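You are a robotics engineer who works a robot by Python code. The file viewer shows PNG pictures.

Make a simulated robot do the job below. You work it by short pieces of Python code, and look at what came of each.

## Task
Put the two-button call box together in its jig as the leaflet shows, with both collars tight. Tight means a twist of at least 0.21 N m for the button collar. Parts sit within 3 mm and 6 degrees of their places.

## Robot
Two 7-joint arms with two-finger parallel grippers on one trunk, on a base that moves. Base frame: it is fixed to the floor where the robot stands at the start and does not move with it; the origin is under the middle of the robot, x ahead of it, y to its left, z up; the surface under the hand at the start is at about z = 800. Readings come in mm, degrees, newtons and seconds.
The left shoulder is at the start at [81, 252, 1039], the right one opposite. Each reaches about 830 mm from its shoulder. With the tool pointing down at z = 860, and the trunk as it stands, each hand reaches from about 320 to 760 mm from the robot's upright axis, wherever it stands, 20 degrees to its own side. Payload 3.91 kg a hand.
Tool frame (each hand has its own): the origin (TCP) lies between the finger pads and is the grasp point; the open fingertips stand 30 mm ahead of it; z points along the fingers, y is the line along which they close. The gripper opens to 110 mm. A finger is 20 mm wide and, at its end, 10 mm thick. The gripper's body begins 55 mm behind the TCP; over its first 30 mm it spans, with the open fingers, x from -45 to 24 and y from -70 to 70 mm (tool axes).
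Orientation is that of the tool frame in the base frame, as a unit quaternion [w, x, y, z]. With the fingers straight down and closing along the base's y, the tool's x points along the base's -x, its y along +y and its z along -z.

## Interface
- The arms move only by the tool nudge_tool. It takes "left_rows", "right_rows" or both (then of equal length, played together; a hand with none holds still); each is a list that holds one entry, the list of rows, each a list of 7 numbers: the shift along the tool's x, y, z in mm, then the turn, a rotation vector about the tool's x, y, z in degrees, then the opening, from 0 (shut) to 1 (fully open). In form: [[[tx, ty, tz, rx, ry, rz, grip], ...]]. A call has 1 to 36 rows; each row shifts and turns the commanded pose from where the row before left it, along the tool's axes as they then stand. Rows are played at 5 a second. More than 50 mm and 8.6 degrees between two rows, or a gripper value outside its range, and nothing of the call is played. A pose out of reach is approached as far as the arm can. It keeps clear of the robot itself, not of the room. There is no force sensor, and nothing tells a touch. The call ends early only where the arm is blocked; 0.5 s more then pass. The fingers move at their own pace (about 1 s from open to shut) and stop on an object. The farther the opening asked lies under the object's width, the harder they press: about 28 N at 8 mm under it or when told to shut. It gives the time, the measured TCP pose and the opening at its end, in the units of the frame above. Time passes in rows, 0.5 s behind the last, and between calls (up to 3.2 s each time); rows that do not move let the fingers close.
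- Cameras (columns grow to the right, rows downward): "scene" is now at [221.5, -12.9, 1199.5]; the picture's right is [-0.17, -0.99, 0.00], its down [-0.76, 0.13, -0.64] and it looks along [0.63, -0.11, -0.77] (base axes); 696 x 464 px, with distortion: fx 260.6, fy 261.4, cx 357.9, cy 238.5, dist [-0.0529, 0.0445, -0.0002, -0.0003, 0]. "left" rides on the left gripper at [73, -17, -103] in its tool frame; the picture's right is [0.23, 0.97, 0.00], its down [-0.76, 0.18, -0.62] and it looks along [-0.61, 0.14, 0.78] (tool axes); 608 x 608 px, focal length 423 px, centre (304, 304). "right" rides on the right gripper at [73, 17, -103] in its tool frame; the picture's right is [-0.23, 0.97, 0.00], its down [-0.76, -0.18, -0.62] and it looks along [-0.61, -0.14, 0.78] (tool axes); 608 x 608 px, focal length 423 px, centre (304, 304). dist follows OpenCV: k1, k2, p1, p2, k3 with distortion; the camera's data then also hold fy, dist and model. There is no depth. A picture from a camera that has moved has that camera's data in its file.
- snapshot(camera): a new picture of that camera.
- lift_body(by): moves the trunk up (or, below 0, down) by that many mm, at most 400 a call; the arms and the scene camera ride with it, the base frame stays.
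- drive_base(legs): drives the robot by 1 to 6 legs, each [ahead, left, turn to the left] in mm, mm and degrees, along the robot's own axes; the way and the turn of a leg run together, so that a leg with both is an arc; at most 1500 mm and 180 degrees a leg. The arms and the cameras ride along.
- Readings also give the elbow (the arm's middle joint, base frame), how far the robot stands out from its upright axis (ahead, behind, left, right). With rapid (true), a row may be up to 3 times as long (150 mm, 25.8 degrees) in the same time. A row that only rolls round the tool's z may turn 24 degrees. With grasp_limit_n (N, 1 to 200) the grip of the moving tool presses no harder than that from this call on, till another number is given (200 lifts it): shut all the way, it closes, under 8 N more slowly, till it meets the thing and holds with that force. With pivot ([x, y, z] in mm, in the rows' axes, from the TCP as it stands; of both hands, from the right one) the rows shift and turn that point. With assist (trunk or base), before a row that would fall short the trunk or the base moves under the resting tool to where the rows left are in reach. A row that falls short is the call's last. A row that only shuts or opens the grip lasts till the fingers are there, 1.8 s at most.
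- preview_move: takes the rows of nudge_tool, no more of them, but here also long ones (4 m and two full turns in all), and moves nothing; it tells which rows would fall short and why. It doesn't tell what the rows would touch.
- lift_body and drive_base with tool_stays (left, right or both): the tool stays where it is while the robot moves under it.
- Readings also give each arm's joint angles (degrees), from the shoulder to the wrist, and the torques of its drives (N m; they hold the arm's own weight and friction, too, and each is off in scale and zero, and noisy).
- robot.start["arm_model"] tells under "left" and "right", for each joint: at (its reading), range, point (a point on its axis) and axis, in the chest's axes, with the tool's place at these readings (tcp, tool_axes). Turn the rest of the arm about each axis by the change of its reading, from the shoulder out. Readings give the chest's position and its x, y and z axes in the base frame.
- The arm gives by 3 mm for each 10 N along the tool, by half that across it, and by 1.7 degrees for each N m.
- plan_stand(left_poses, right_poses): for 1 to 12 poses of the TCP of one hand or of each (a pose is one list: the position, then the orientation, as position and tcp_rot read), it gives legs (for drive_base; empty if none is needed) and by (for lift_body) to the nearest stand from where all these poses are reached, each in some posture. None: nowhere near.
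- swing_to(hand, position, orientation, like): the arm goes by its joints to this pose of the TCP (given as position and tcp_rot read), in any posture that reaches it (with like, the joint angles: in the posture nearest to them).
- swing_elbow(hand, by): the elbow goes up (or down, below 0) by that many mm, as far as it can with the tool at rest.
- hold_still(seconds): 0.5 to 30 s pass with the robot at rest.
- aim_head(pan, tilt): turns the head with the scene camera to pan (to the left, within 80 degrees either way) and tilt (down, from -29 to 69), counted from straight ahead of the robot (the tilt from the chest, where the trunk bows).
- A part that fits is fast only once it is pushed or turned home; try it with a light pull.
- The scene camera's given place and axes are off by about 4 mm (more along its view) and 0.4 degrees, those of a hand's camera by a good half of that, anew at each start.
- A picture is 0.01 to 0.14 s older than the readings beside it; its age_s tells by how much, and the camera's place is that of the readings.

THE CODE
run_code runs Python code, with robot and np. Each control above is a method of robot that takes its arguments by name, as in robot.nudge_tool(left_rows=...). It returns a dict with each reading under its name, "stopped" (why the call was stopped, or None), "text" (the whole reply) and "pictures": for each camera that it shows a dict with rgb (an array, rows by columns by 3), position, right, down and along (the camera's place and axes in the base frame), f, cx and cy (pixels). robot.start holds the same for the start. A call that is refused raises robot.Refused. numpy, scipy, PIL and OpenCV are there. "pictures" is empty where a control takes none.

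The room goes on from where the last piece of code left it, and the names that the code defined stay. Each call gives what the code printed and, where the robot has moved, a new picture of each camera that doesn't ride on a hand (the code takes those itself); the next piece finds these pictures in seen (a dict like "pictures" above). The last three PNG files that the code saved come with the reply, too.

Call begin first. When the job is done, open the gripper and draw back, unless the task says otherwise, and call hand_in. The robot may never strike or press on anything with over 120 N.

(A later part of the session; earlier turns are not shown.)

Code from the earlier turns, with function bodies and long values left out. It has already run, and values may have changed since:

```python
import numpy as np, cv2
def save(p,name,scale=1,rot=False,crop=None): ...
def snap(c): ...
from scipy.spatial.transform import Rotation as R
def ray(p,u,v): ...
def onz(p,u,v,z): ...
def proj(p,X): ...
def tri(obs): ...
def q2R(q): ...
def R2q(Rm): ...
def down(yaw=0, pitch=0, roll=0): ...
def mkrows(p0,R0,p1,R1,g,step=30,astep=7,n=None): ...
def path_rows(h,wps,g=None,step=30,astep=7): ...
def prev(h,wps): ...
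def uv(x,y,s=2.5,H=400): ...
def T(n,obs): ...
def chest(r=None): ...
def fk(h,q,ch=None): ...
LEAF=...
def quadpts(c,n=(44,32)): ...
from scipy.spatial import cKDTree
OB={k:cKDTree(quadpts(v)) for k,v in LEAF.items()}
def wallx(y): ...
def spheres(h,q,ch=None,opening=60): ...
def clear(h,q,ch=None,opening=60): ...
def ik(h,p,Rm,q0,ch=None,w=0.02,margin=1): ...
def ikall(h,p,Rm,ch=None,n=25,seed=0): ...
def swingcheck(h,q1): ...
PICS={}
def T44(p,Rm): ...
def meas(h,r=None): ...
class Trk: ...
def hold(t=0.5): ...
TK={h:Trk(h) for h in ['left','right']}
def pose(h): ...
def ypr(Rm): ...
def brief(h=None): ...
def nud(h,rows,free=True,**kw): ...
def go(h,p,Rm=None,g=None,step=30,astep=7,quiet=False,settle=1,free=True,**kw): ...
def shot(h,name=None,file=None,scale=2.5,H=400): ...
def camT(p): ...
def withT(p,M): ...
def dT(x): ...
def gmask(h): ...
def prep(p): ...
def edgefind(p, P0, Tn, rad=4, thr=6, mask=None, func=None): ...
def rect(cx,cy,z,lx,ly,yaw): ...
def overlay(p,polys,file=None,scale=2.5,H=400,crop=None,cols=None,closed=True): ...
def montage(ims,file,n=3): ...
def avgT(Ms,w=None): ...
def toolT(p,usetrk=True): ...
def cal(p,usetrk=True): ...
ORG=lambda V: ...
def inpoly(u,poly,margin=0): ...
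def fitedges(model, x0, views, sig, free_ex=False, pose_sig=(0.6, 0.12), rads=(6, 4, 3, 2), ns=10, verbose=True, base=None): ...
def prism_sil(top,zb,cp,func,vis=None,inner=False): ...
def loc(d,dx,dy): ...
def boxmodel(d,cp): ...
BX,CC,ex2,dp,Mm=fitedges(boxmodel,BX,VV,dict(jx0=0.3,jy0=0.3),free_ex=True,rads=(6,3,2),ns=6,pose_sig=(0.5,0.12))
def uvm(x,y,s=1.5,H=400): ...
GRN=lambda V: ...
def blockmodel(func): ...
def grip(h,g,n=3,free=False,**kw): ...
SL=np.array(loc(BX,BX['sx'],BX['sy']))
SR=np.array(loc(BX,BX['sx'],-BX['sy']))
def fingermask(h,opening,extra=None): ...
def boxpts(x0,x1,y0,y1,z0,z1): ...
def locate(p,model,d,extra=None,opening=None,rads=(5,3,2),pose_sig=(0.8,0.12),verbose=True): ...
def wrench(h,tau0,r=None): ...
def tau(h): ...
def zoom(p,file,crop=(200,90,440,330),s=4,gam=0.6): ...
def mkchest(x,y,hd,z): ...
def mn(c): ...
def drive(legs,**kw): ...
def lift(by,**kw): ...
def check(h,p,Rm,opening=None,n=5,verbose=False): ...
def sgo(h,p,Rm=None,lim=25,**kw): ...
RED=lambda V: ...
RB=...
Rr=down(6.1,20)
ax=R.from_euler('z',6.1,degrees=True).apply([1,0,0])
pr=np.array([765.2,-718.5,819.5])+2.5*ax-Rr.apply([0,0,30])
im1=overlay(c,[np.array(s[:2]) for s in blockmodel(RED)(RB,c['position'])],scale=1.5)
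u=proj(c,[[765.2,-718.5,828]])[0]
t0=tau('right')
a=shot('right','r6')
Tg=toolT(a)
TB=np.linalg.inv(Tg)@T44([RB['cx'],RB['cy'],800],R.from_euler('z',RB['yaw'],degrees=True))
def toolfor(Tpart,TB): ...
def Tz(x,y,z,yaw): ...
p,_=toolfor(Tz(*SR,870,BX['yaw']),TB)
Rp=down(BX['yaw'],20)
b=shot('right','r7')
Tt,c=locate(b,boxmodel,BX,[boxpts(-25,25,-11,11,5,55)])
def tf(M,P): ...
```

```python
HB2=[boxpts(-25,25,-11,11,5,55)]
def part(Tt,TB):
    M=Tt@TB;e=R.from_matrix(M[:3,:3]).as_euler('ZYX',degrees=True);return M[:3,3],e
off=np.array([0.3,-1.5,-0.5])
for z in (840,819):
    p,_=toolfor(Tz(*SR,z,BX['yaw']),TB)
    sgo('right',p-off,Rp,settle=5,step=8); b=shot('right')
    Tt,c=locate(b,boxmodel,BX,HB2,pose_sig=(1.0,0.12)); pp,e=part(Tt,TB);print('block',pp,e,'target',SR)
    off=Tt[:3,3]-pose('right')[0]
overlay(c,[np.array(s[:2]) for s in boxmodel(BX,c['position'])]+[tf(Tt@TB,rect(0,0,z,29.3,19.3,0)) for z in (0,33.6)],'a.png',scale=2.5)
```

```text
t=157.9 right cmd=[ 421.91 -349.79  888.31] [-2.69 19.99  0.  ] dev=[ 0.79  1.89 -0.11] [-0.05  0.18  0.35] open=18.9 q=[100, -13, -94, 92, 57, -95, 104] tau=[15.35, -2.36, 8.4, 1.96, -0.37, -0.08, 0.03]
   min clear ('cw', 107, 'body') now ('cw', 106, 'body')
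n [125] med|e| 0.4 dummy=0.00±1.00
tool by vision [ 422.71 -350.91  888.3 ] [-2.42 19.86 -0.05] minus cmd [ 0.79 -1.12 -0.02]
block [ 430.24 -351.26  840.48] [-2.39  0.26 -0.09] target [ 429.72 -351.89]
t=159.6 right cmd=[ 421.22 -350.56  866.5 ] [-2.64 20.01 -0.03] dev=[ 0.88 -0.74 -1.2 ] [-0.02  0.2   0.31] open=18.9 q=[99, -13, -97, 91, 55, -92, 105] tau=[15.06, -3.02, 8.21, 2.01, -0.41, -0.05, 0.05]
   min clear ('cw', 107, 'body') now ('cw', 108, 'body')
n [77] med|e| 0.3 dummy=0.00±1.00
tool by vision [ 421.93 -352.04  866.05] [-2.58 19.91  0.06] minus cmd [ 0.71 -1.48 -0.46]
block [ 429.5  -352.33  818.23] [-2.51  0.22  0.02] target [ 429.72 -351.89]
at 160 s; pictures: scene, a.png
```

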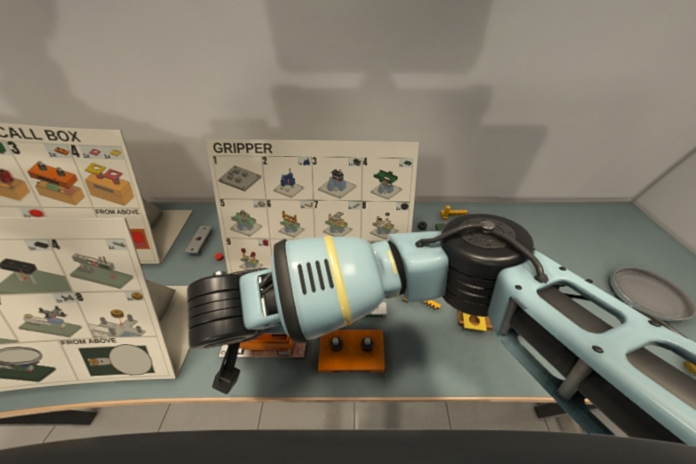

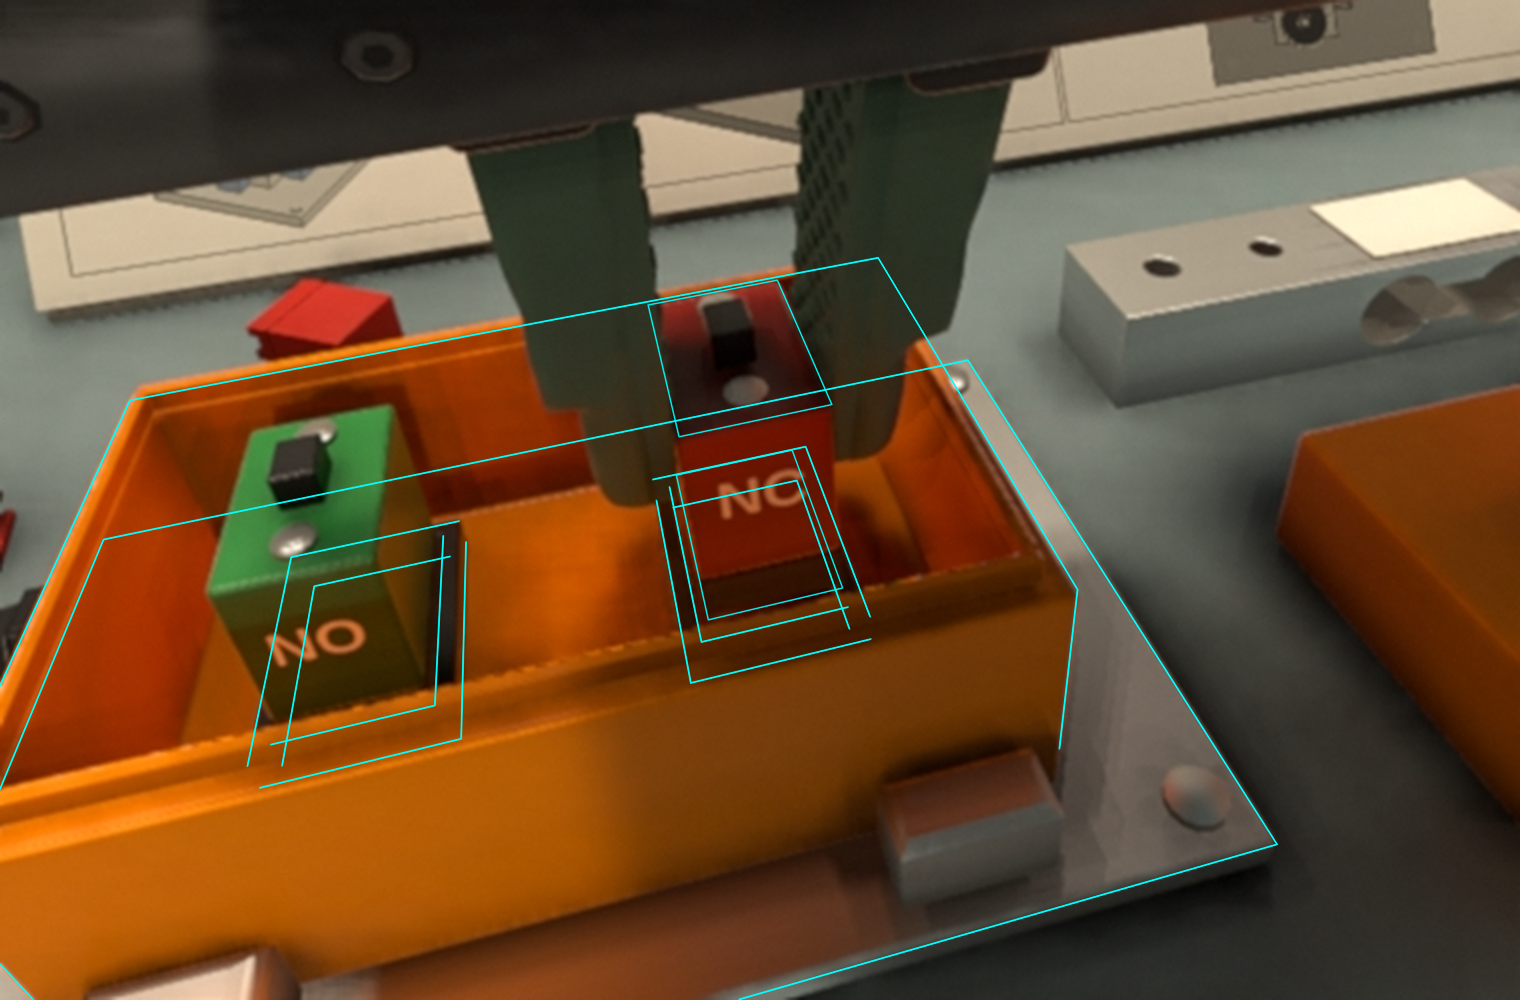

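```python
t0=tau('right');p0,Rp0=pose('right');p0=p0+[0.2,0.3,0]
for dz in (3,5,7,9,11,14,17):
    go('right',p0-[0,0,dz],step=2,settle=3,free=False); b=shot('right')
    Tt,c=locate(b,boxmodel,BX,HB2,verbose=False); pp,e=part(Tt,TB);F=wrench('right',t0);print('   block',pp,'F',F)
    if F[2]<-4 and pp[2]>811.5: break
    if F[2]<-14: break
overlay(c,[tf(Tt@TB,rect(0,0,z,29.3,19.3,0)) for z in (33.6,)]+[rect(*SL,842.2,29.3,19.3,BX['yaw'])],'a.png',scale=2.5)
```

```text
t=160.7 right cmd=[ 421.42 -350.26  863.5 ] [-2.64 20.01 -0.03] dev=[ 0.38  0.96 -1.7 ] [-0.02  0.2   0.31] open=18.9 q=[99, -13, -97, 90, 55, -92, 104] tau=[15.21, -2.46, 8.11, 2.19, -0.37, -0.06, 0.07]
   block [ 429.48 -351.21  815.99] F [-0.06 -0.22 -0.15]
t=161.6 right cmd=[ 421.42 -350.26  861.5 ] [-2.64 20.01 -0.03] dev=[1.28 0.76 0.5 ] [-0.02  0.2   0.31] open=18.9 q=[98, -13, -97, 90, 55, -92, 104] tau=[14.89, -3.41, 8.23, 2.2, -0.39, -0.08, 0.07]
   block [ 429.57 -351.89  814.37] F [-0.38 -0.1   0.4 ]
t=162.5 right cmd=[ 421.42 -350.26  859.5 ] [-2.64 20.01 -0.03] dev=[-0.12  1.06  0.4 ] [-0.13  0.09  0.29] open=18.9 q=[98, -13, -97, 90, 55, -92, 104] tau=[14.64, -3.47, 8.15, 2.02, -0.33, 0.35, 0.05]
   block [ 429.55 -351.29  812.73] F [-0.17  1.89 -1.58]
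t=163.4 right cmd=[ 421.42 -350.26  857.5 ] [-2.64 20.01 -0.03] dev=[0.08 0.86 1.3 ] [-0.13  0.2   0.29] open=18.9 q=[98, -13, -98, 90, 55, -92, 104] tau=[14.45, -3.63, 8.32, 2.15, -0.47, 0.12, 0.09]
   block [ 429.53 -351.39  810.54] F [-0.    1.03 -0.33]
t=164.3 right cmd=[ 421.42 -350.26  855.5 ] [-2.64 20.01 -0.03] dev=[ 0.68 -1.54  1.1 ] [ 0.11 -0.03  0.22] open=18.9 q=[98, -13, -98, 90, 54, -91, 105] tau=[14.68, -4.26, 7.95, 2.25, -0.28, 0.29, 0.04]
   block [ 429.78 -351.88  809.2 ] F [-0.78  1.64 -1.09]
t=165.4 right cmd=[ 421.42 -350.26  852.5 ] [-2.64 20.01 -0.03] dev=[ 0.58 -1.64  3.8 ] [-0.   -0.05  0.2 ] open=18.9 q=[98, -13, -98, 90, 54, -91, 105] tau=[12.49, -3.61, 6.17, 1.8, 0.07, 0.42, 0.01]
   block [ 430.53 -352.51  807.1 ] F [-0.7   1.87 -7.22]
t=166.5 right cmd=[ 421.42 -350.26  849.5 ] [-2.64 20.01 -0.03] dev=[ 0.48 -1.64  6.8 ] [ 0.11 -0.17  0.22] open=18.9 q=[98, -13, -98, 90, 54, -91, 105] tau=[9.66, -2.86, 3.78, 1.58, 0.53, 0.93, 0.02]
   block [ 430.65 -352.64  806.89] F [ -0.63   3.75 -16.04]
at 167 s; pictures: scene, a.png
```

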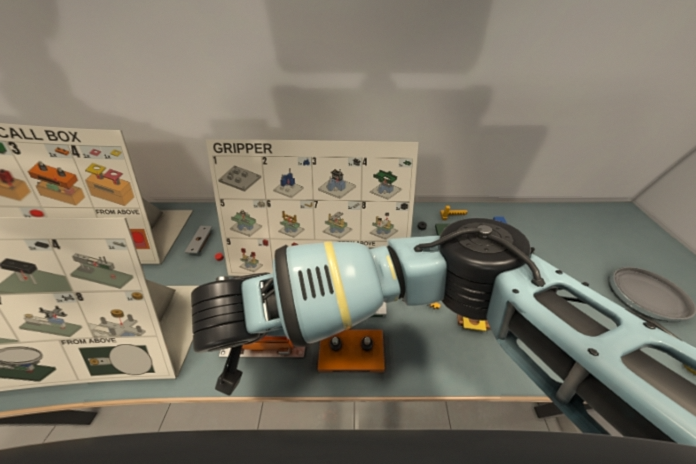

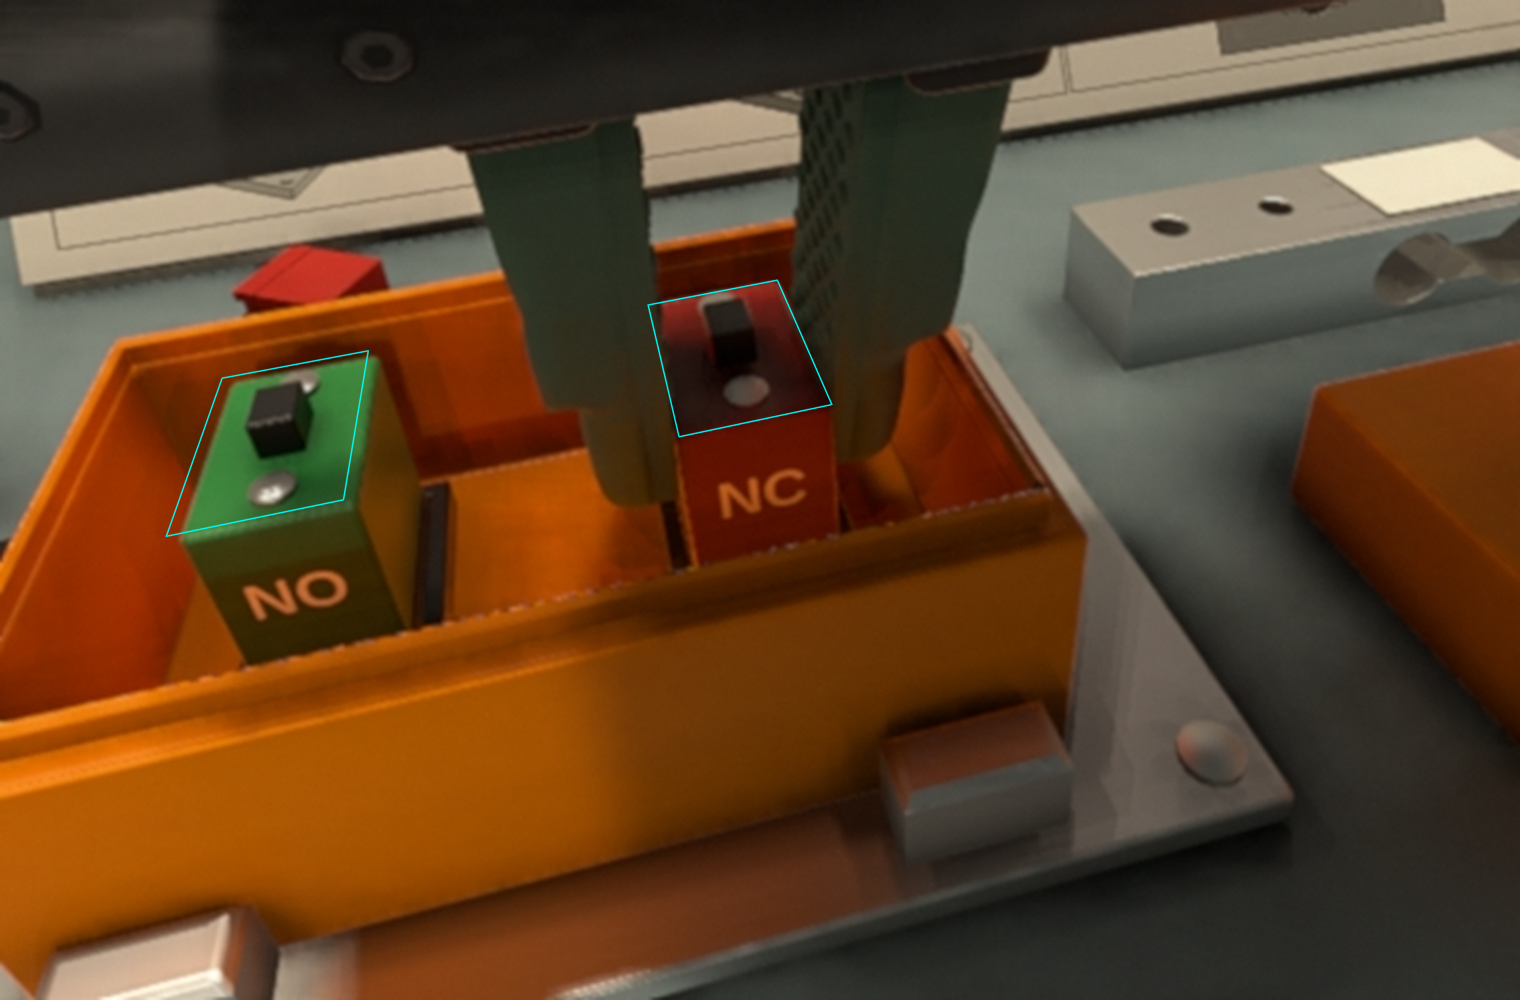

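```python
ims=[]
for z in (847.5,856,858):
    go('right',[p0[0],p0[1],z],step=3,settle=3,free=False); b=shot('right'); print(wrench('right',t0)); ims.append(b)
# relative motion of green block in the picture tells whether the box follows
def shiftpx(a,b,box):
    x0,y0,x1,y1=box;A=cv2.cvtColor(a['rgb'],cv2.COLOR_RGB2GRAY).astype(np.float32);B=cv2.cvtColor(b['rgb'],cv2.COLOR_RGB2GRAY).astype(np.float32)
    res=cv2.matchTemplate(B[max(0,y0-12):y1+12,max(0,x0-12):x1+12],A[y0:y1,x0:x1],cv2.TM_CCOEFF_NORMED);_,mx,_,(i,j)=cv2.minMaxLoc(res)
    fx=lambda a,b,c:0.5*(a-c)/(a-2*b+c)
    di=fx(*res[j,i-1:i+2]) if 0<i<res.shape[1]-1 else 0;dj=fx(*res[j-1:j+2,i]) if 0<j<res.shape[0]-1 else 0
    return np.array([i+di-min(12,x0),j+dj-min(12,y0),mx])
print('green',shiftpx(ims[1],ims[2],(470,150,530,250)),'load cell',shiftpx(ims[1],ims[2],(70,270,160,335)))
go('right',[p0[0],p0[1],854.5],step=3,settle=2,free=False)
go('right',[p0[0],p0[1],856],step=3,settle=1,free=False)
grip('right',25/110,3)
go('right',[p0[0]-6,p0[1],895],step=10,settle=0)
sgo('right',[425,-345,940],down(-2.6),g=1.0,settle=5); a=shot('right','e2')
overlay(cal(a),[rect(*s,842.2,29.3,19.3,BX['yaw']) for s in (SL,SR)],'a.png',scale=2)
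```

```text
t=167.4 right cmd=[ 421.42 -350.26  847.5 ] [-2.64 20.01 -0.03] dev=[ 0.48 -1.64  8.7 ] [ 0.11 -0.17  0.22] open=18.9 q=[98, -13, -98, 90, 54, -91, 105] tau=[8.82, -2.68, 3.22, 1.06, 0.73, 1.04, 0.02]
[ -0.6    4.09 -18.74]
t=168.7 right cmd=[ 421.42 -350.26  856.  ] [-2.64 20.01 -0.03] dev=[ 0.68 -1.64  0.4 ] [ 0.09 -0.05  0.33] open=18.9 q=[98, -13, -98, 90, 54, -92, 105] tau=[13.86, -4.05, 8.19, 2.09, -0.43, 0.6, 0.01]
[ 0.14  3.37 -2.5 ]
t=169.6 right cmd=[ 421.42 -350.26  858.  ] [-2.64 20.01 -0.03] dev=[-0.32 -0.14  0.4 ] [-0.37 -0.27  0.25] open=18.9 q=[98, -13, -98, 90, 54, -92, 105] tau=[14.81, -4.58, 9.35, 3.23, -0.26, 0.59, 0.13]
[-2.11  3.04  1.65]
green [ 0.13 -0.5   0.98] load cell [ 0.91 -3.69  0.99]
t=170.5 right cmd=[ 421.42 -350.26  854.5 ] [-2.64 20.01 -0.03] dev=[0.58 0.06 1.3 ] [ 0.12 -0.28  0.11] open=18.9 q=[98, -13, -98, 90, 54, -92, 105] tau=[13.19, -5.63, 7.2, 2.28, 0.13, 0.8, 0.1]
t=171.0 right cmd=[ 421.42 -350.26  856.  ] [-2.64 20.01 -0.03] dev=[ 0.58  0.06 -0.2 ] [ 0.12 -0.28  0.11] open=18.9 q=[98, -13, -98, 90, 54, -92, 105] tau=[13.59, -5.16, 8.28, 2.59, -0.16, 0.78, 0.06]
t=172.2 right cmd=[ 421.42 -350.26  856.  ] [-2.64 20.01 -0.03] dev=[-2.02 -0.34 -0.8 ] [ 0.12 -0.28  0.11] open=25.2 q=[98, -13, -98, 90, 54, -92, 105] tau=[14.54, -2.9, 7.97, 2.2, -0.38, -0.05, 0.05]
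t=173.4 right cmd=[ 415.2 -350.2  895.1] [-2.63 20.01 -0.01] dev=[-1.7  1.3  0.5] [ 0.11 -0.27  0.09] open=25.2 q=[101, -13, -94, 93, 57, -96, 106] tau=[15.1, -3.01, 8.11, 1.59, -0.35, -0.07, 0.03]
t=175.1 right cmd=[ 424.91 -344.95  940.07] [-2.59 -0.01  0.  ] dev=[-0.71  0.95  0.43] [-0.    0.11  0.19] open=109.9 q=[101, -14, -81, 81, 75, -100, 93] tau=[16.25, -2.23, 7.89, 2.39, -0.08, 0.04, 0.08]
   min clear ('cw', 102, 'finger') now ('cw', 101, 'finger')
at 175 s; pictures: scene, a.png
```

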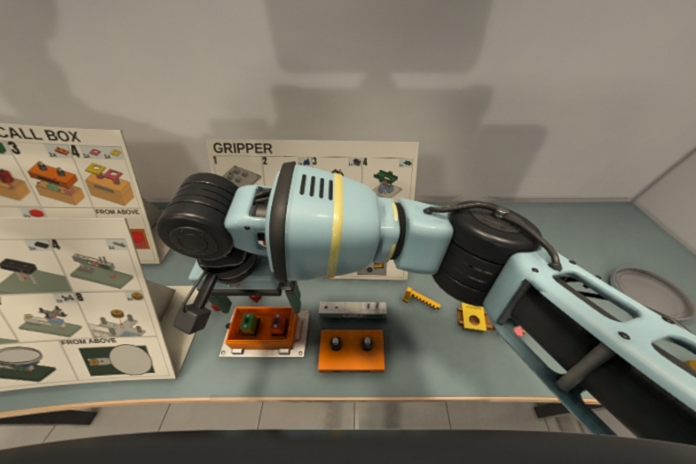

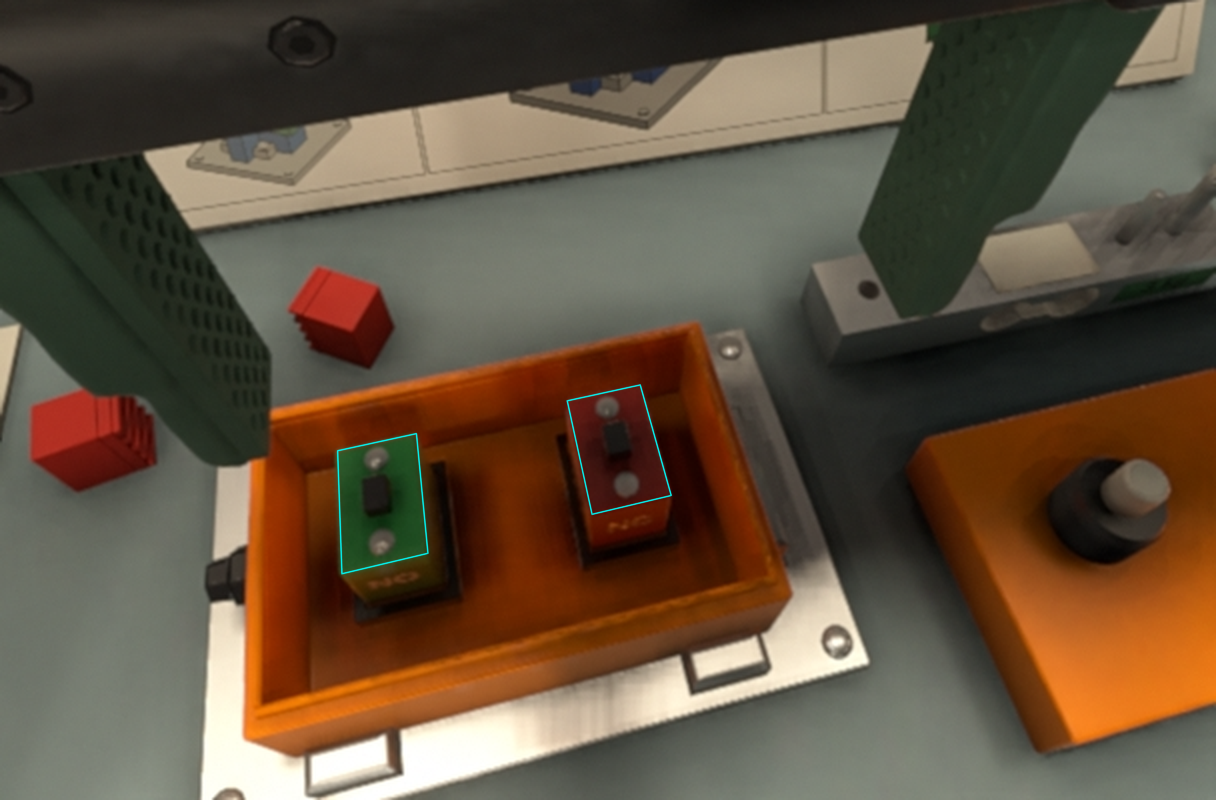

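```python
sgo('right',[440,-570,960],down(20))
drive([[-60,100,0]])
sgo('right',[385,-490,935],down(0),settle=5); shot('right','l0')
sgo('right',[380,-500,935],down(45),settle=5); shot('right','l1')
sgo('right',[378,-510,935],down(87),settle=5); shot('right','l2')
sgo('right',[385,-490,935],down(150),settle=5); shot('right','l3')
def circ(cx,cy,z,r,n=24): 
    a=np.linspace(0,2*np.pi,n,endpoint=False); return np.c_[cx+r*np.cos(a),cy+r*np.sin(a),np.full(n,z)]
L0_=dict(cx=378,cy=-491,yaw=-2.6)
montage([overlay(cal(PICS[k]),[rect(378,-491,822,71.3,118.2,-2.6)]+[circ(*loc(L0_,6,s*29),z,r) for s in (1,-1) for z,r in ((840,11),(853,5.5))],scale=1.5) for k in ['l0','l1','l2','l3']],'m.png',2)
```

```text
t=177.3 right cmd=[ 440.   -569.93  959.98] [20.   -0.   -0.01] dev=[-0.1   0.93 -0.18] [-0.11 -0.02  0.04] open=109.9 q=[105, 25, -81, 115, 84, -98, 66] tau=[16.44, -0.01, 8.08, 1.28, -0.11, 0.08, 0.05]
   min clear ('gl', 122, 'finger') now ('gl', 123, 'finger')
stopped None [-17.1, -383.8, -3.0] [457.0, 282.0, 634.0, 429.0] []
t=181.8 right cmd=[ 384.36 -489.21  935.96] [ 0.05 -0.01 -0.06] dev=[-0.66  0.81  0.94] [-0.06 -0.01  0.07] open=109.9 q=[101, 29, -81, 116, 80, -97, 83] tau=[16.31, -0.15, 7.97, 1.52, -0.04, 0.03, 0.03]
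   min clear ('gl', 179, 'finger') now ('gl', 183, 'finger')
t=184.3 right cmd=[ 379.89 -500.26  935.66] [44.97 -0.    0.02] dev=[-0.19 -0.54  1.34] [ 0.09  0.03 -0.05] open=109.9 q=[103, 32, -83, 118, 82, -95, 38] tau=[16.07, -0.12, 7.88, 1.43, -0.05, 0.04, 0.06]
   min clear ('gl', 148, 'finger') now ('gl', 148, 'finger')
t=186.8 right cmd=[ 377.95 -509.8   935.07] [87.02  0.02  0.02] dev=[-0.15  0.6   0.23] [0.06 0.06 0.06] open=109.9 q=[104, 33, -85, 119, 82, -94, -5] tau=[16.17, 0.28, 7.77, 1.39, -0.07, -0.03, 0.09]
   min clear ('gl', 136, 'finger') now ('gl', 136, 'finger')
t=189.7 right cmd=[ 384.62 -490.08  934.82] [149.97   0.01  -0.04] dev=[-1.52 -0.32 -0.72] [ 0.18 -0.05 -0.1 ] open=109.9 q=[106, 30, -87, 117, 83, -92, -66] tau=[16.47, 0.34, 8.09, 1.29, -0.1, 0.01, 0.05]
   min clear ('gl', 137, 'finger') now ('gl', 161, 'finger')
at 190 s; pictures: scene, m.png
```

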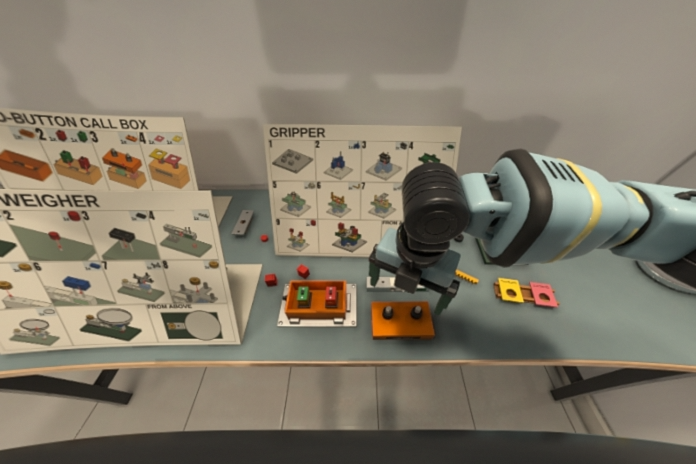

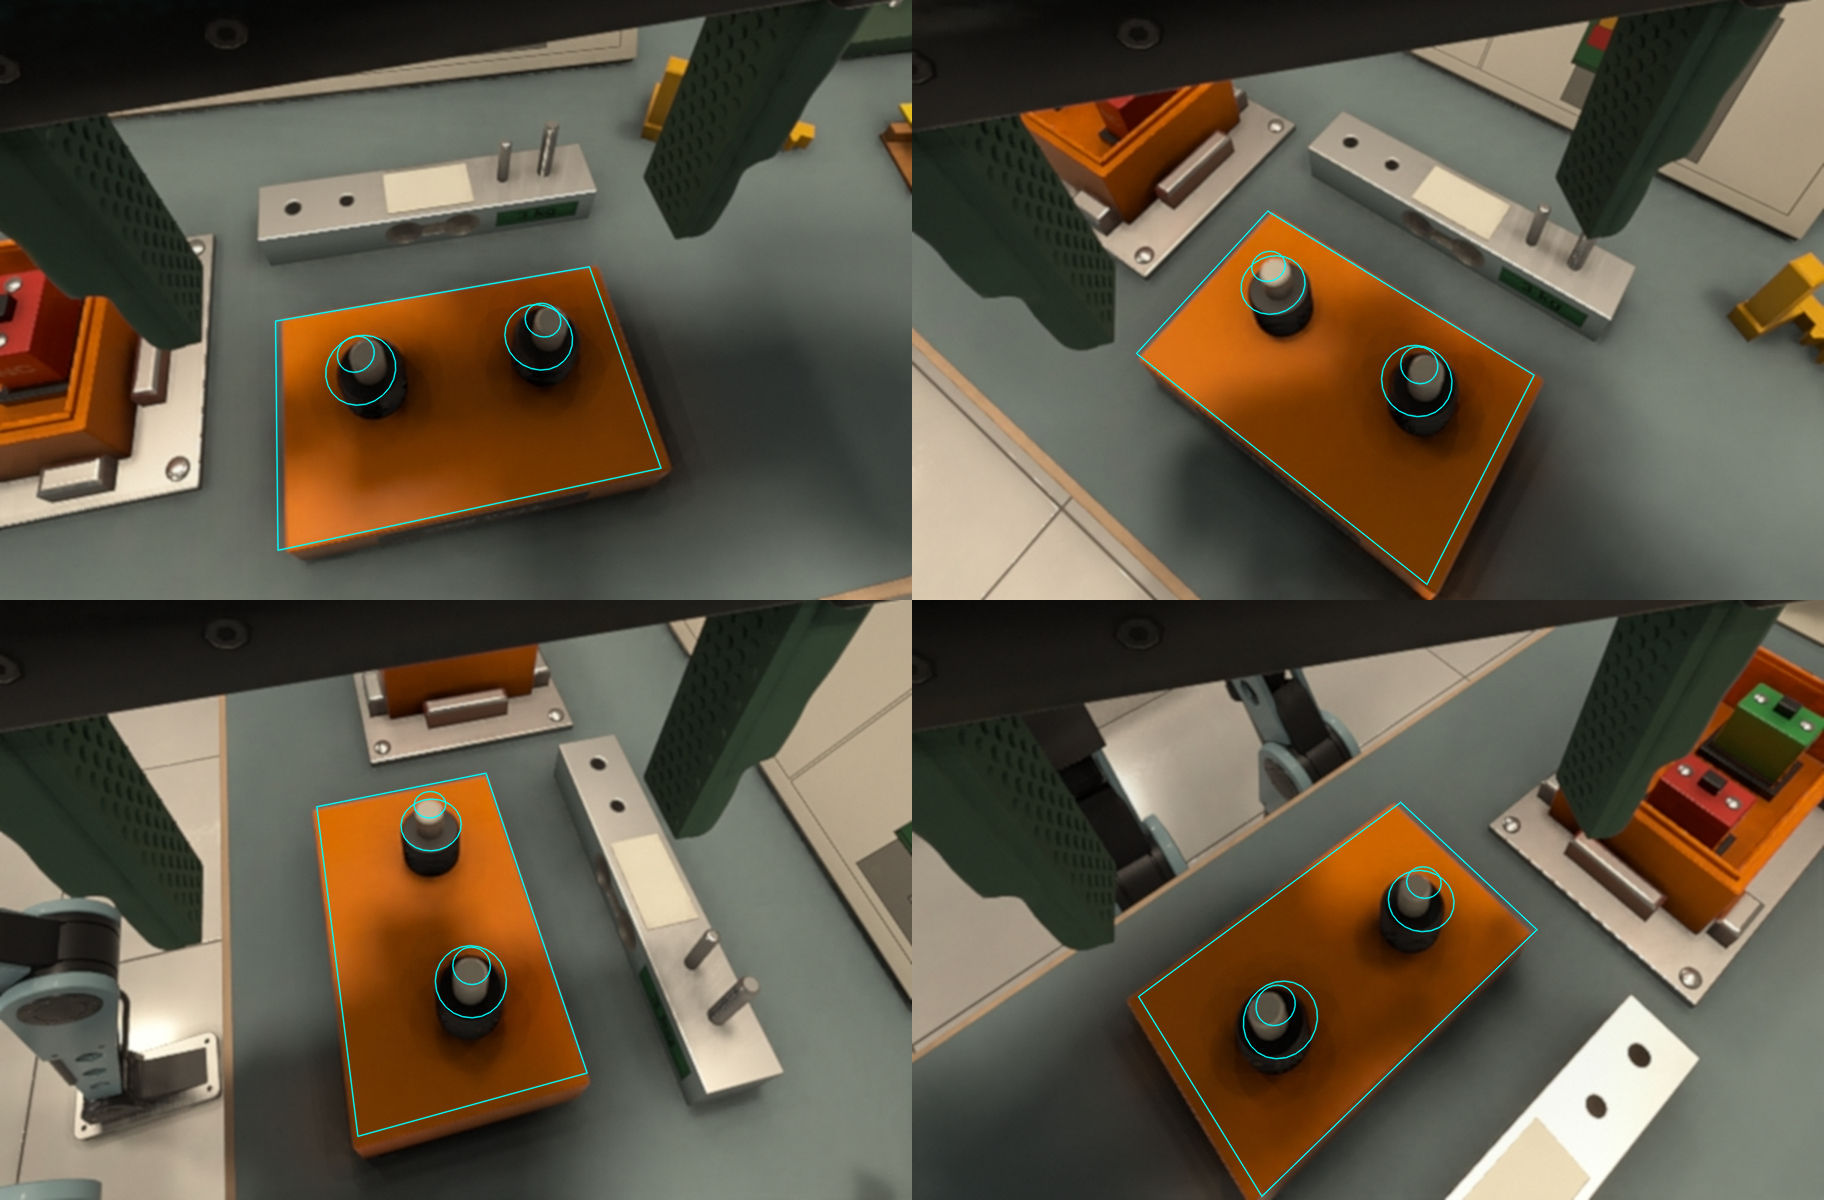

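```python
def cyl_sil(cx,cy,zt,zb,r,cp,func,n=16,vis=None,top=True,bot=True,sides=True,inner=False,c0=None):
    c0=np.array([cx,cy]) if c0 is None else np.array(c0)
    v=cp[:2]-c0;dist=np.linalg.norm(v);a0=np.arctan2(v[1],v[0]);out=[]
    half=np.arccos(min(1,r/dist)) if dist>r else 0
    P=lambda a,z,rr=r:np.array([cx+rr*np.cos(a),cy+rr*np.sin(a),z])
    def arc(a1,a2,z,m):
        aa=np.linspace(a1,a2,m+1);k=1/(0.5+0.5*np.cos((aa[1]-aa[0])/2))
        for i in range(m):
            am=(aa[i]+aa[i+1])/2
            out.append((P(aa[i],z,r*k),P(aa[i+1],z,r*k),func,P(am,z,r+2 if inner else r-2),vis))
    if top=='full': arc(a0,a0+2*np.pi,zt,n)
    elif top: arc(a0+half,a0+2*np.pi-half,zt,n//2)
    if bot and half>0.3: arc(a0-half,a0+half,zb,n//2)
    if sides and half>0.3:
        for s in (1,-1): out.append((P(a0+s*half,zt),P(a0+s*half,zb),func,np.array([cx,cy,(zt+zb)/2]),vis))
    return out
def box_sil(top,zb,cp,func,bottom=True):
    S=prism_sil(top,zb,cp,func);bot=top.copy();bot[:,2]=zb
    out=[s for s in S if bottom or s[0][2]>zb+1]
    for i in range(4):
        if (S[i][0][2]>zb+1)!=(S[i-1][0][2]>zb+1): out.append((top[i],bot[i],func,(top.mean(0)+bot.mean(0))/2,None))
    return out
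def lidmodel(d,cp):
    S=box_sil(rect(d['cx'],d['cy'],d['zt'],d['bx'],d['by'],d['yaw']),d['zb'],cp,ORG)
    for s in (1,-1):
        X,Y=loc(d,d['sx'],s*d['sy'])
        st=lambda c,P,X=X,Y=Y:~inpoly(P,cv2.convexHull(proj(c,np.r_[circ(X,Y,d['zbu'],6),circ(X,Y,d['zbu']+13,6)]).astype(np.float32))[:,0],-3)
        S+=cyl_sil(X,Y,d['zbu'],d['zt'],d['rb'],cp,lambda V:-ORG(V),vis=st)
    return S
lv=[PICS[k] for k in ['l0','l1','l2','l3']]
for p in lv: p['tp'],p['tR']=TK['right'].cur(p['D'])
LD,CC,_,dp,_=fitedges(lidmodel,dict(cx=377.7,cy=-493.5,yaw=-2.6,zt=822,zb=800.3,bx=71.3,by=118.2,sx=6,sy=28.9,zbu=838,rb=10.5),lv,dict(zb=0.5),rads=(6,4,2))
montage([overlay(c,[np.array(s[:2]) for s in lidmodel(LD,c['position'])],scale=2.5,crop=(170,10,500,300)) for c in CC],'m.png',2)
for (xa,ya),(xb,yb),(xc,yc) in [((361,353),(1274-912,269),(430,809-600)),((546,320),(1423-912,367),(471,971-600))]:
    T('stem top',[(CC[0],*uvm(xa,ya)),(CC[1],*uvm(xb,yb)),(CC[2],*uvm(xc,yc))])
```

```text
n [68, 69, 80, 78] med|e| 0.19 cx=376.89±0.34 cy=-493.99±0.35 yaw=-2.65±0.09 zt=824.04±0.77 zb=800.25±0.48 bx=71.53±0.31 by=118.47±0.44 sx=6.11±0.08 sy=28.84±0.11 zbu=839.91±0.72 rb=10.70±0.06
stem top [ 385.3  -464.22  852.15] [0.52 0.28 0.32]
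stem top [ 382.41 -521.74  852.52] [0.37 0.63 0.8 ]
at 190 s; pictures: m.png
```

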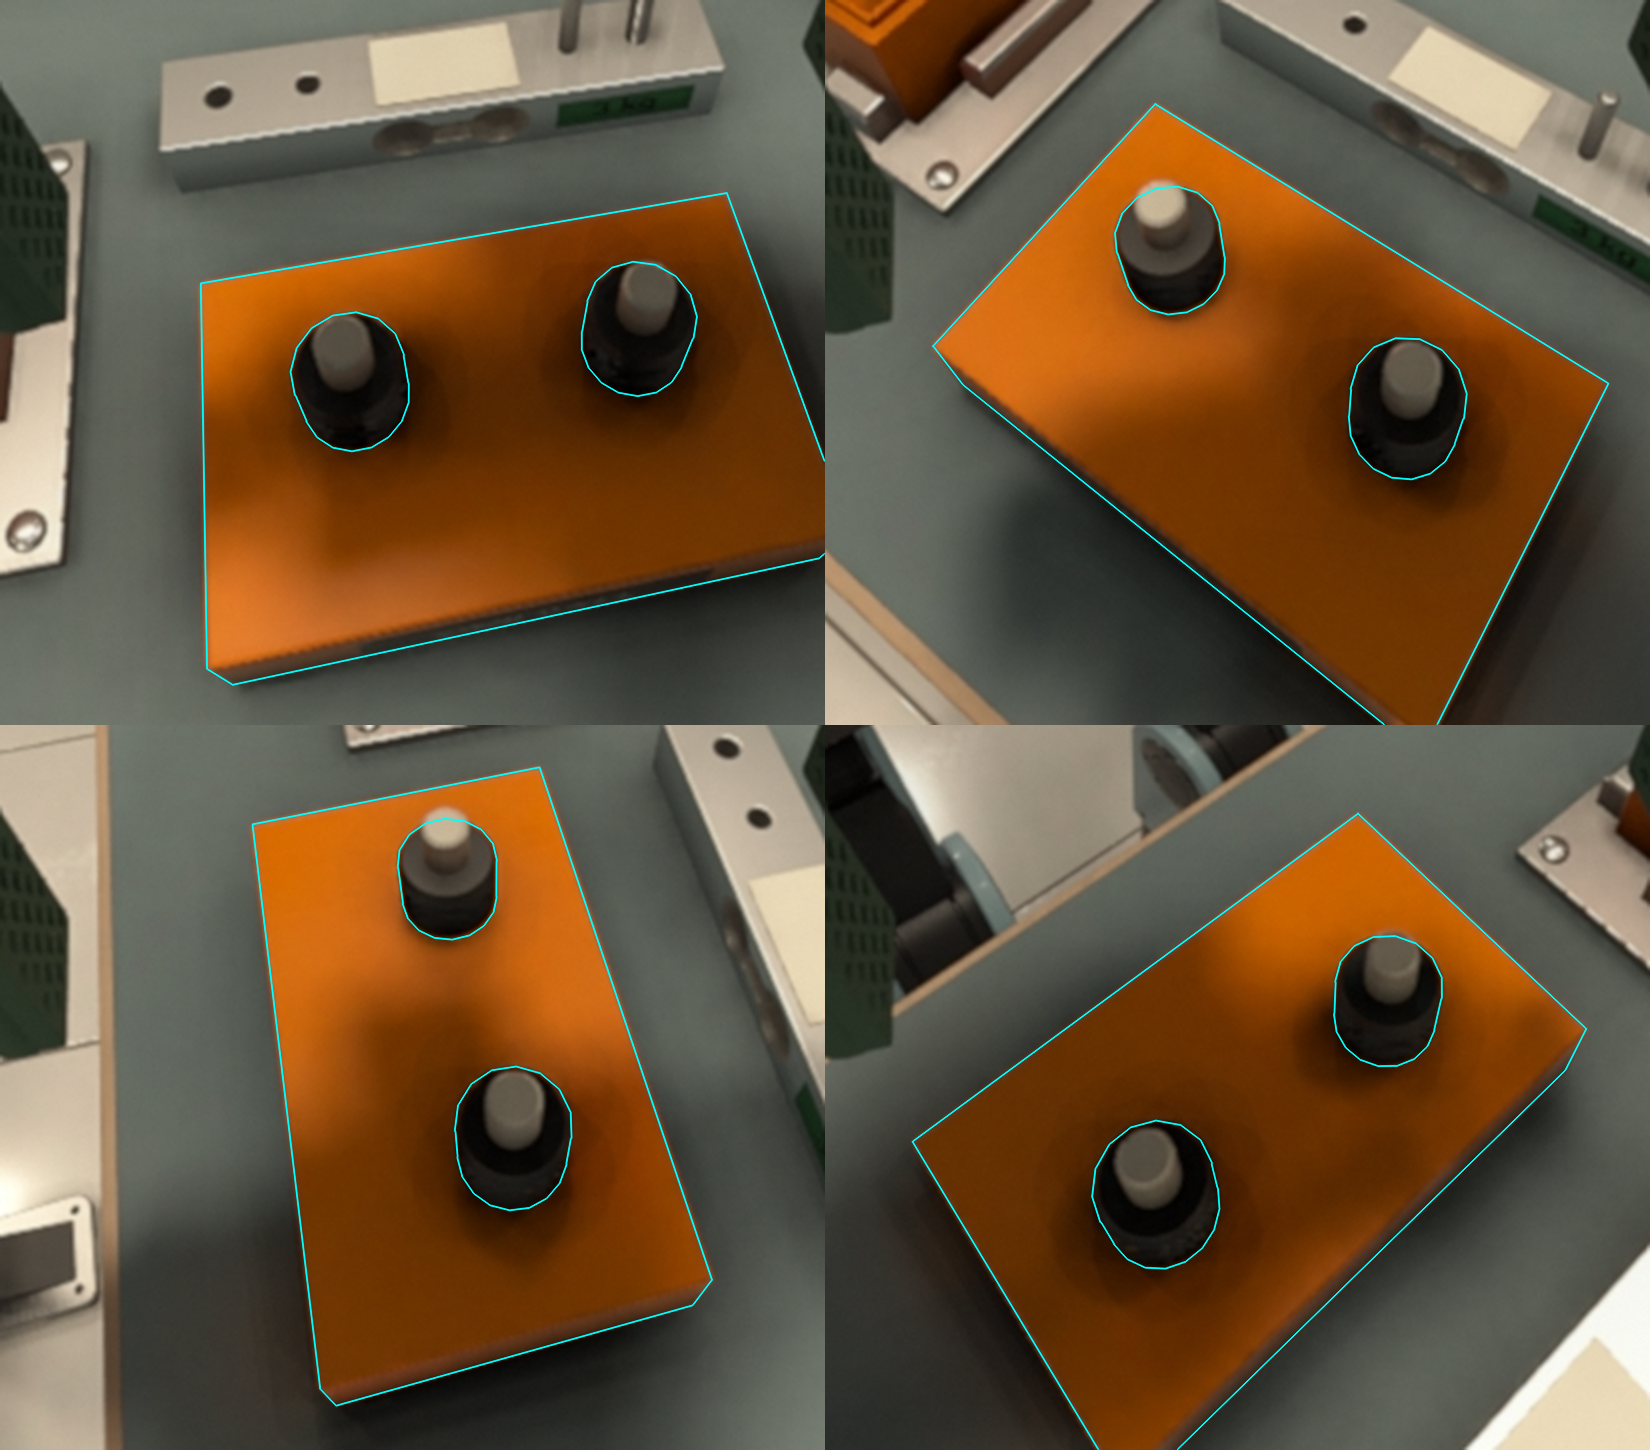

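```python
Rl=down(LD['yaw']+90)
sgo('right',[LD['cx'],LD['cy'],890],Rl,g=0.8,settle=1)
t0=tau('right')
sgo('right',[LD['cx'],LD['cy'],836],Rl,step=10,settle=5); a=shot('right','l4'); print(wrench('right',t0))
Tt,c=locate(a,lidmodel,LD)
overlay(c,[np.array(s[:2]) for s in lidmodel(LD,c['position'])],'a.png',scale=2)
```

```text
t=191.9 right cmd=[ 376.81 -494.17  889.87] [87.34  0.02  0.  ] dev=[-0.41 -0.93 -0.67] [ 0.15 -0.01 -0.09] open=88.1 q=[99, 31, -88, 117, 76, -91, -4] tau=[16.05, -0.07, 7.77, 2.32, -0.12, -0.05, 0.02]
   min clear ('gl', 116, 'finger') now ('gl', 126, 'finger')
t=194.2 right cmd=[ 377.03 -493.9   835.73] [87.36  0.04 -0.02] dev=[ 0.57  0.2  -1.63] [ 0.2  -0.06  0.05] open=88.1 q=[94, 30, -91, 114, 69, -86, -6] tau=[15.98, 0.77, 7.94, 2.68, -0.08, 0.0, 0.08]
   min clear ('table', 93, 'body') now ('table', 92, 'body')
[-0.21  0.06  0.46]
n [104] med|e| 0.23 dummy=0.00±1.00
tool by vision [ 376.36 -493.4   835.63] [87.37  0.13 -0.09] minus cmd [-0.67  0.5  -0.1 ]
at 194 s; pictures: scene, a.png
```

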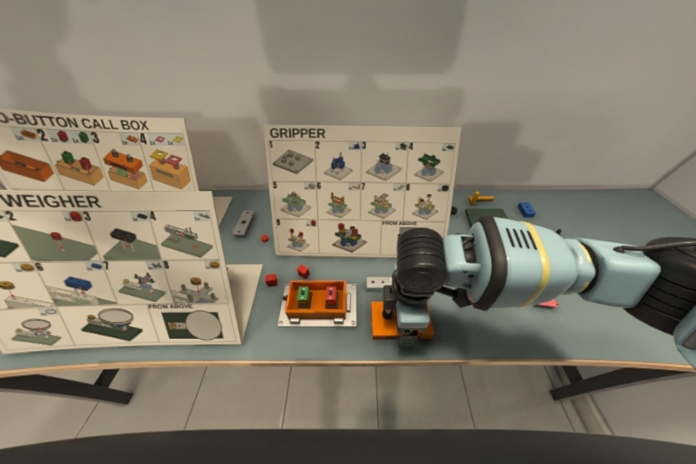

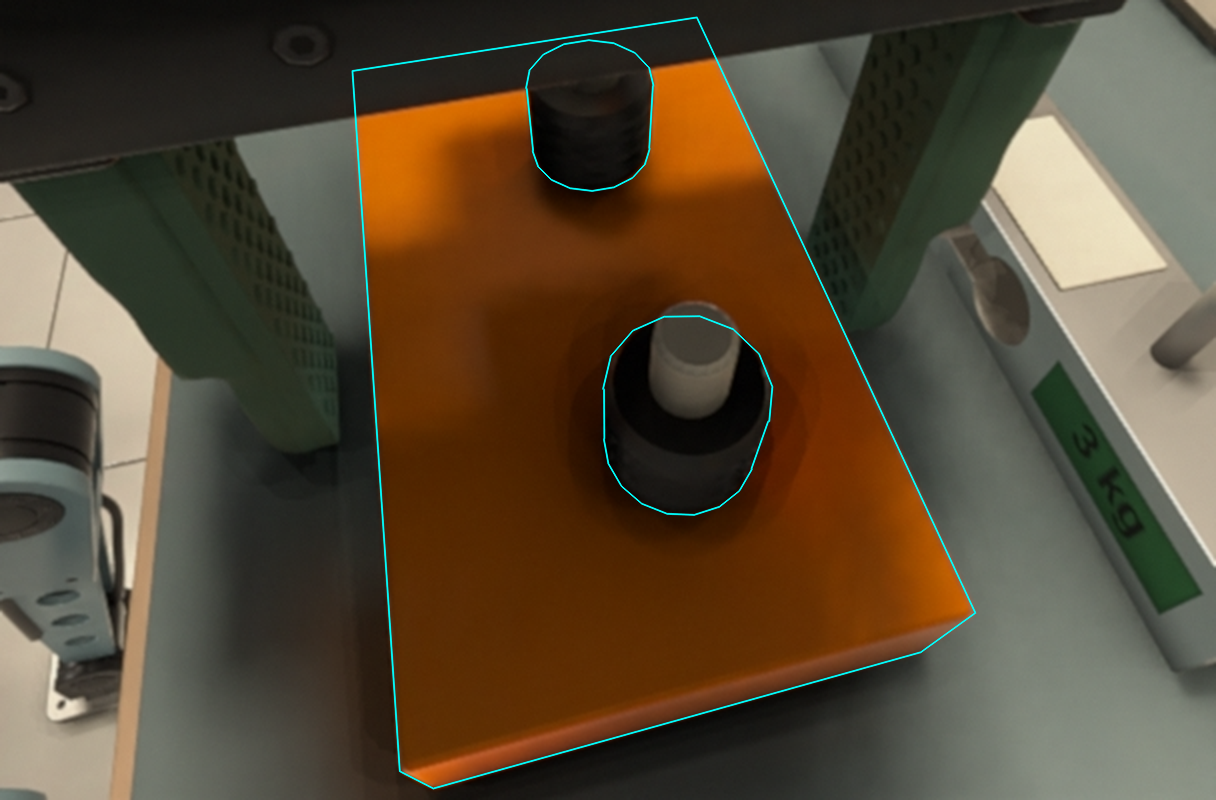

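```python
grip('right',0.68,2); grip('right',0.0,3)
a=shot('right','l5');Tt,c=locate(a,lidmodel,LD)
TL=np.linalg.inv(Tt)@Tz(LD['cx'],LD['cy'],LD['zb'],LD['yaw']);print(TL[:3,3],R.from_matrix(TL[:3,:3]).as_euler('ZYX',degrees=True))
sgo('right',[LD['cx'],LD['cy'],915],step=15,settle=0)
p,Rm=toolfor(Tz(BX['cx'],BX['cy'],878,BX['yaw']),TL);Rl=down(BX['yaw']+90)
sgo('right',p,Rl,settle=1)
sgo('right',p-[0,0,12],Rl,settle=5,step=8); b=shot('right','l6')
HL=[boxpts(-61,61,-37,37,10,37)]
Tt,c=locate(b,boxmodel,BX,HL);print(part(Tt,TL),BX['cx'],BX['cy'],BX['yaw'])
overlay(c,[np.array(s[:2]) for s in boxmodel(BX,c['position'])[16:]]+[tf(Tt@TL,rect(0,0,z,71.5,118.5,0)) for z in (0,23.8)],'a.png',scale=2.5)
```

```text
t=195.0 right cmd=[ 377.03 -493.9   835.73] [87.36  0.04 -0.02] dev=[ 0.57  0.2  -1.73] [ 0.2  -0.06  0.05] open=75.1 q=[94, 30, -91, 114, 69, -86, -6] tau=[15.84, 0.14, 7.91, 2.73, -0.07, 0.03, 0.05]
t=196.0 right cmd=[ 377.03 -493.9   835.73] [87.36  0.04 -0.02] dev=[ 0.67  0.1  -1.63] [ 0.2  -0.06  0.05] open=72.4 q=[94, 30, -91, 114, 69, -86, -6] tau=[15.74, 0.58, 7.8, 3.02, 0.08, 0.12, -0.04]
n [95] med|e| 0.25 dummy=0.00±1.00
tool by vision [ 377.22 -493.45  835.55] [87.38  0.14 -0.12] minus cmd [ 0.19  0.45 -0.18]
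[ 0.64  0.38 35.3 ] [-89.98  -0.12 179.86]
t=197.6 right cmd=[ 376.86 -494.04  914.96] [87.37  0.06 -0.03] dev=[-0.26 -0.36 -0.26] [ 0.18 -0.05  0.04] open=72.4 q=[102, 31, -86, 118, 79, -93, -4] tau=[16.71, -0.34, 8.24, 1.8, -0.05, -0.02, 0.02]
   min clear ('table', 109, 'body') now ('gl', 146, 'finger')
t=199.4 right cmd=[ 425.48 -322.28  913.37] [87.34  0.02 -0.01] dev=[ 0.42 -0.22 -0.07] [ 0.22 -0.08  0.07] open=72.4 q=[103, 0, -86, 85, 78, -93, -5] tau=[18.13, -1.1, 8.51, 2.34, -0.12, 0.08, 0.11]
   min clear ('cw', 104, 'body') now ('cw', 105, 'body')
t=200.9 right cmd=[ 425.4  -322.12  901.29] [87.35  0.01 -0.  ] dev=[ 0.1   1.02 -0.49] [ 0.23 -0.08  0.05] open=72.4 q=[102, 0, -87, 85, 77, -92, -6] tau=[18.95, -1.93, 8.43, 1.97, -0.04, 0.0, 0.06]
   min clear ('cw', 104, 'body') now ('cw', 105, 'body')
n [5] med|e| 0.09 dummy=0.00±1.00
tool by vision [ 426.05 -322.54  901.1 ] [87.4   0.12 -0.09] minus cmd [ 0.65 -0.41 -0.19]
(array([ 425.7 , -323.09,  865.8 ]), array([-2.62,  0.04, -0.02])) 425.0859047372716 -322.79256973616174 -2.656390608123005
at 201 s; pictures: scene, a.png
```

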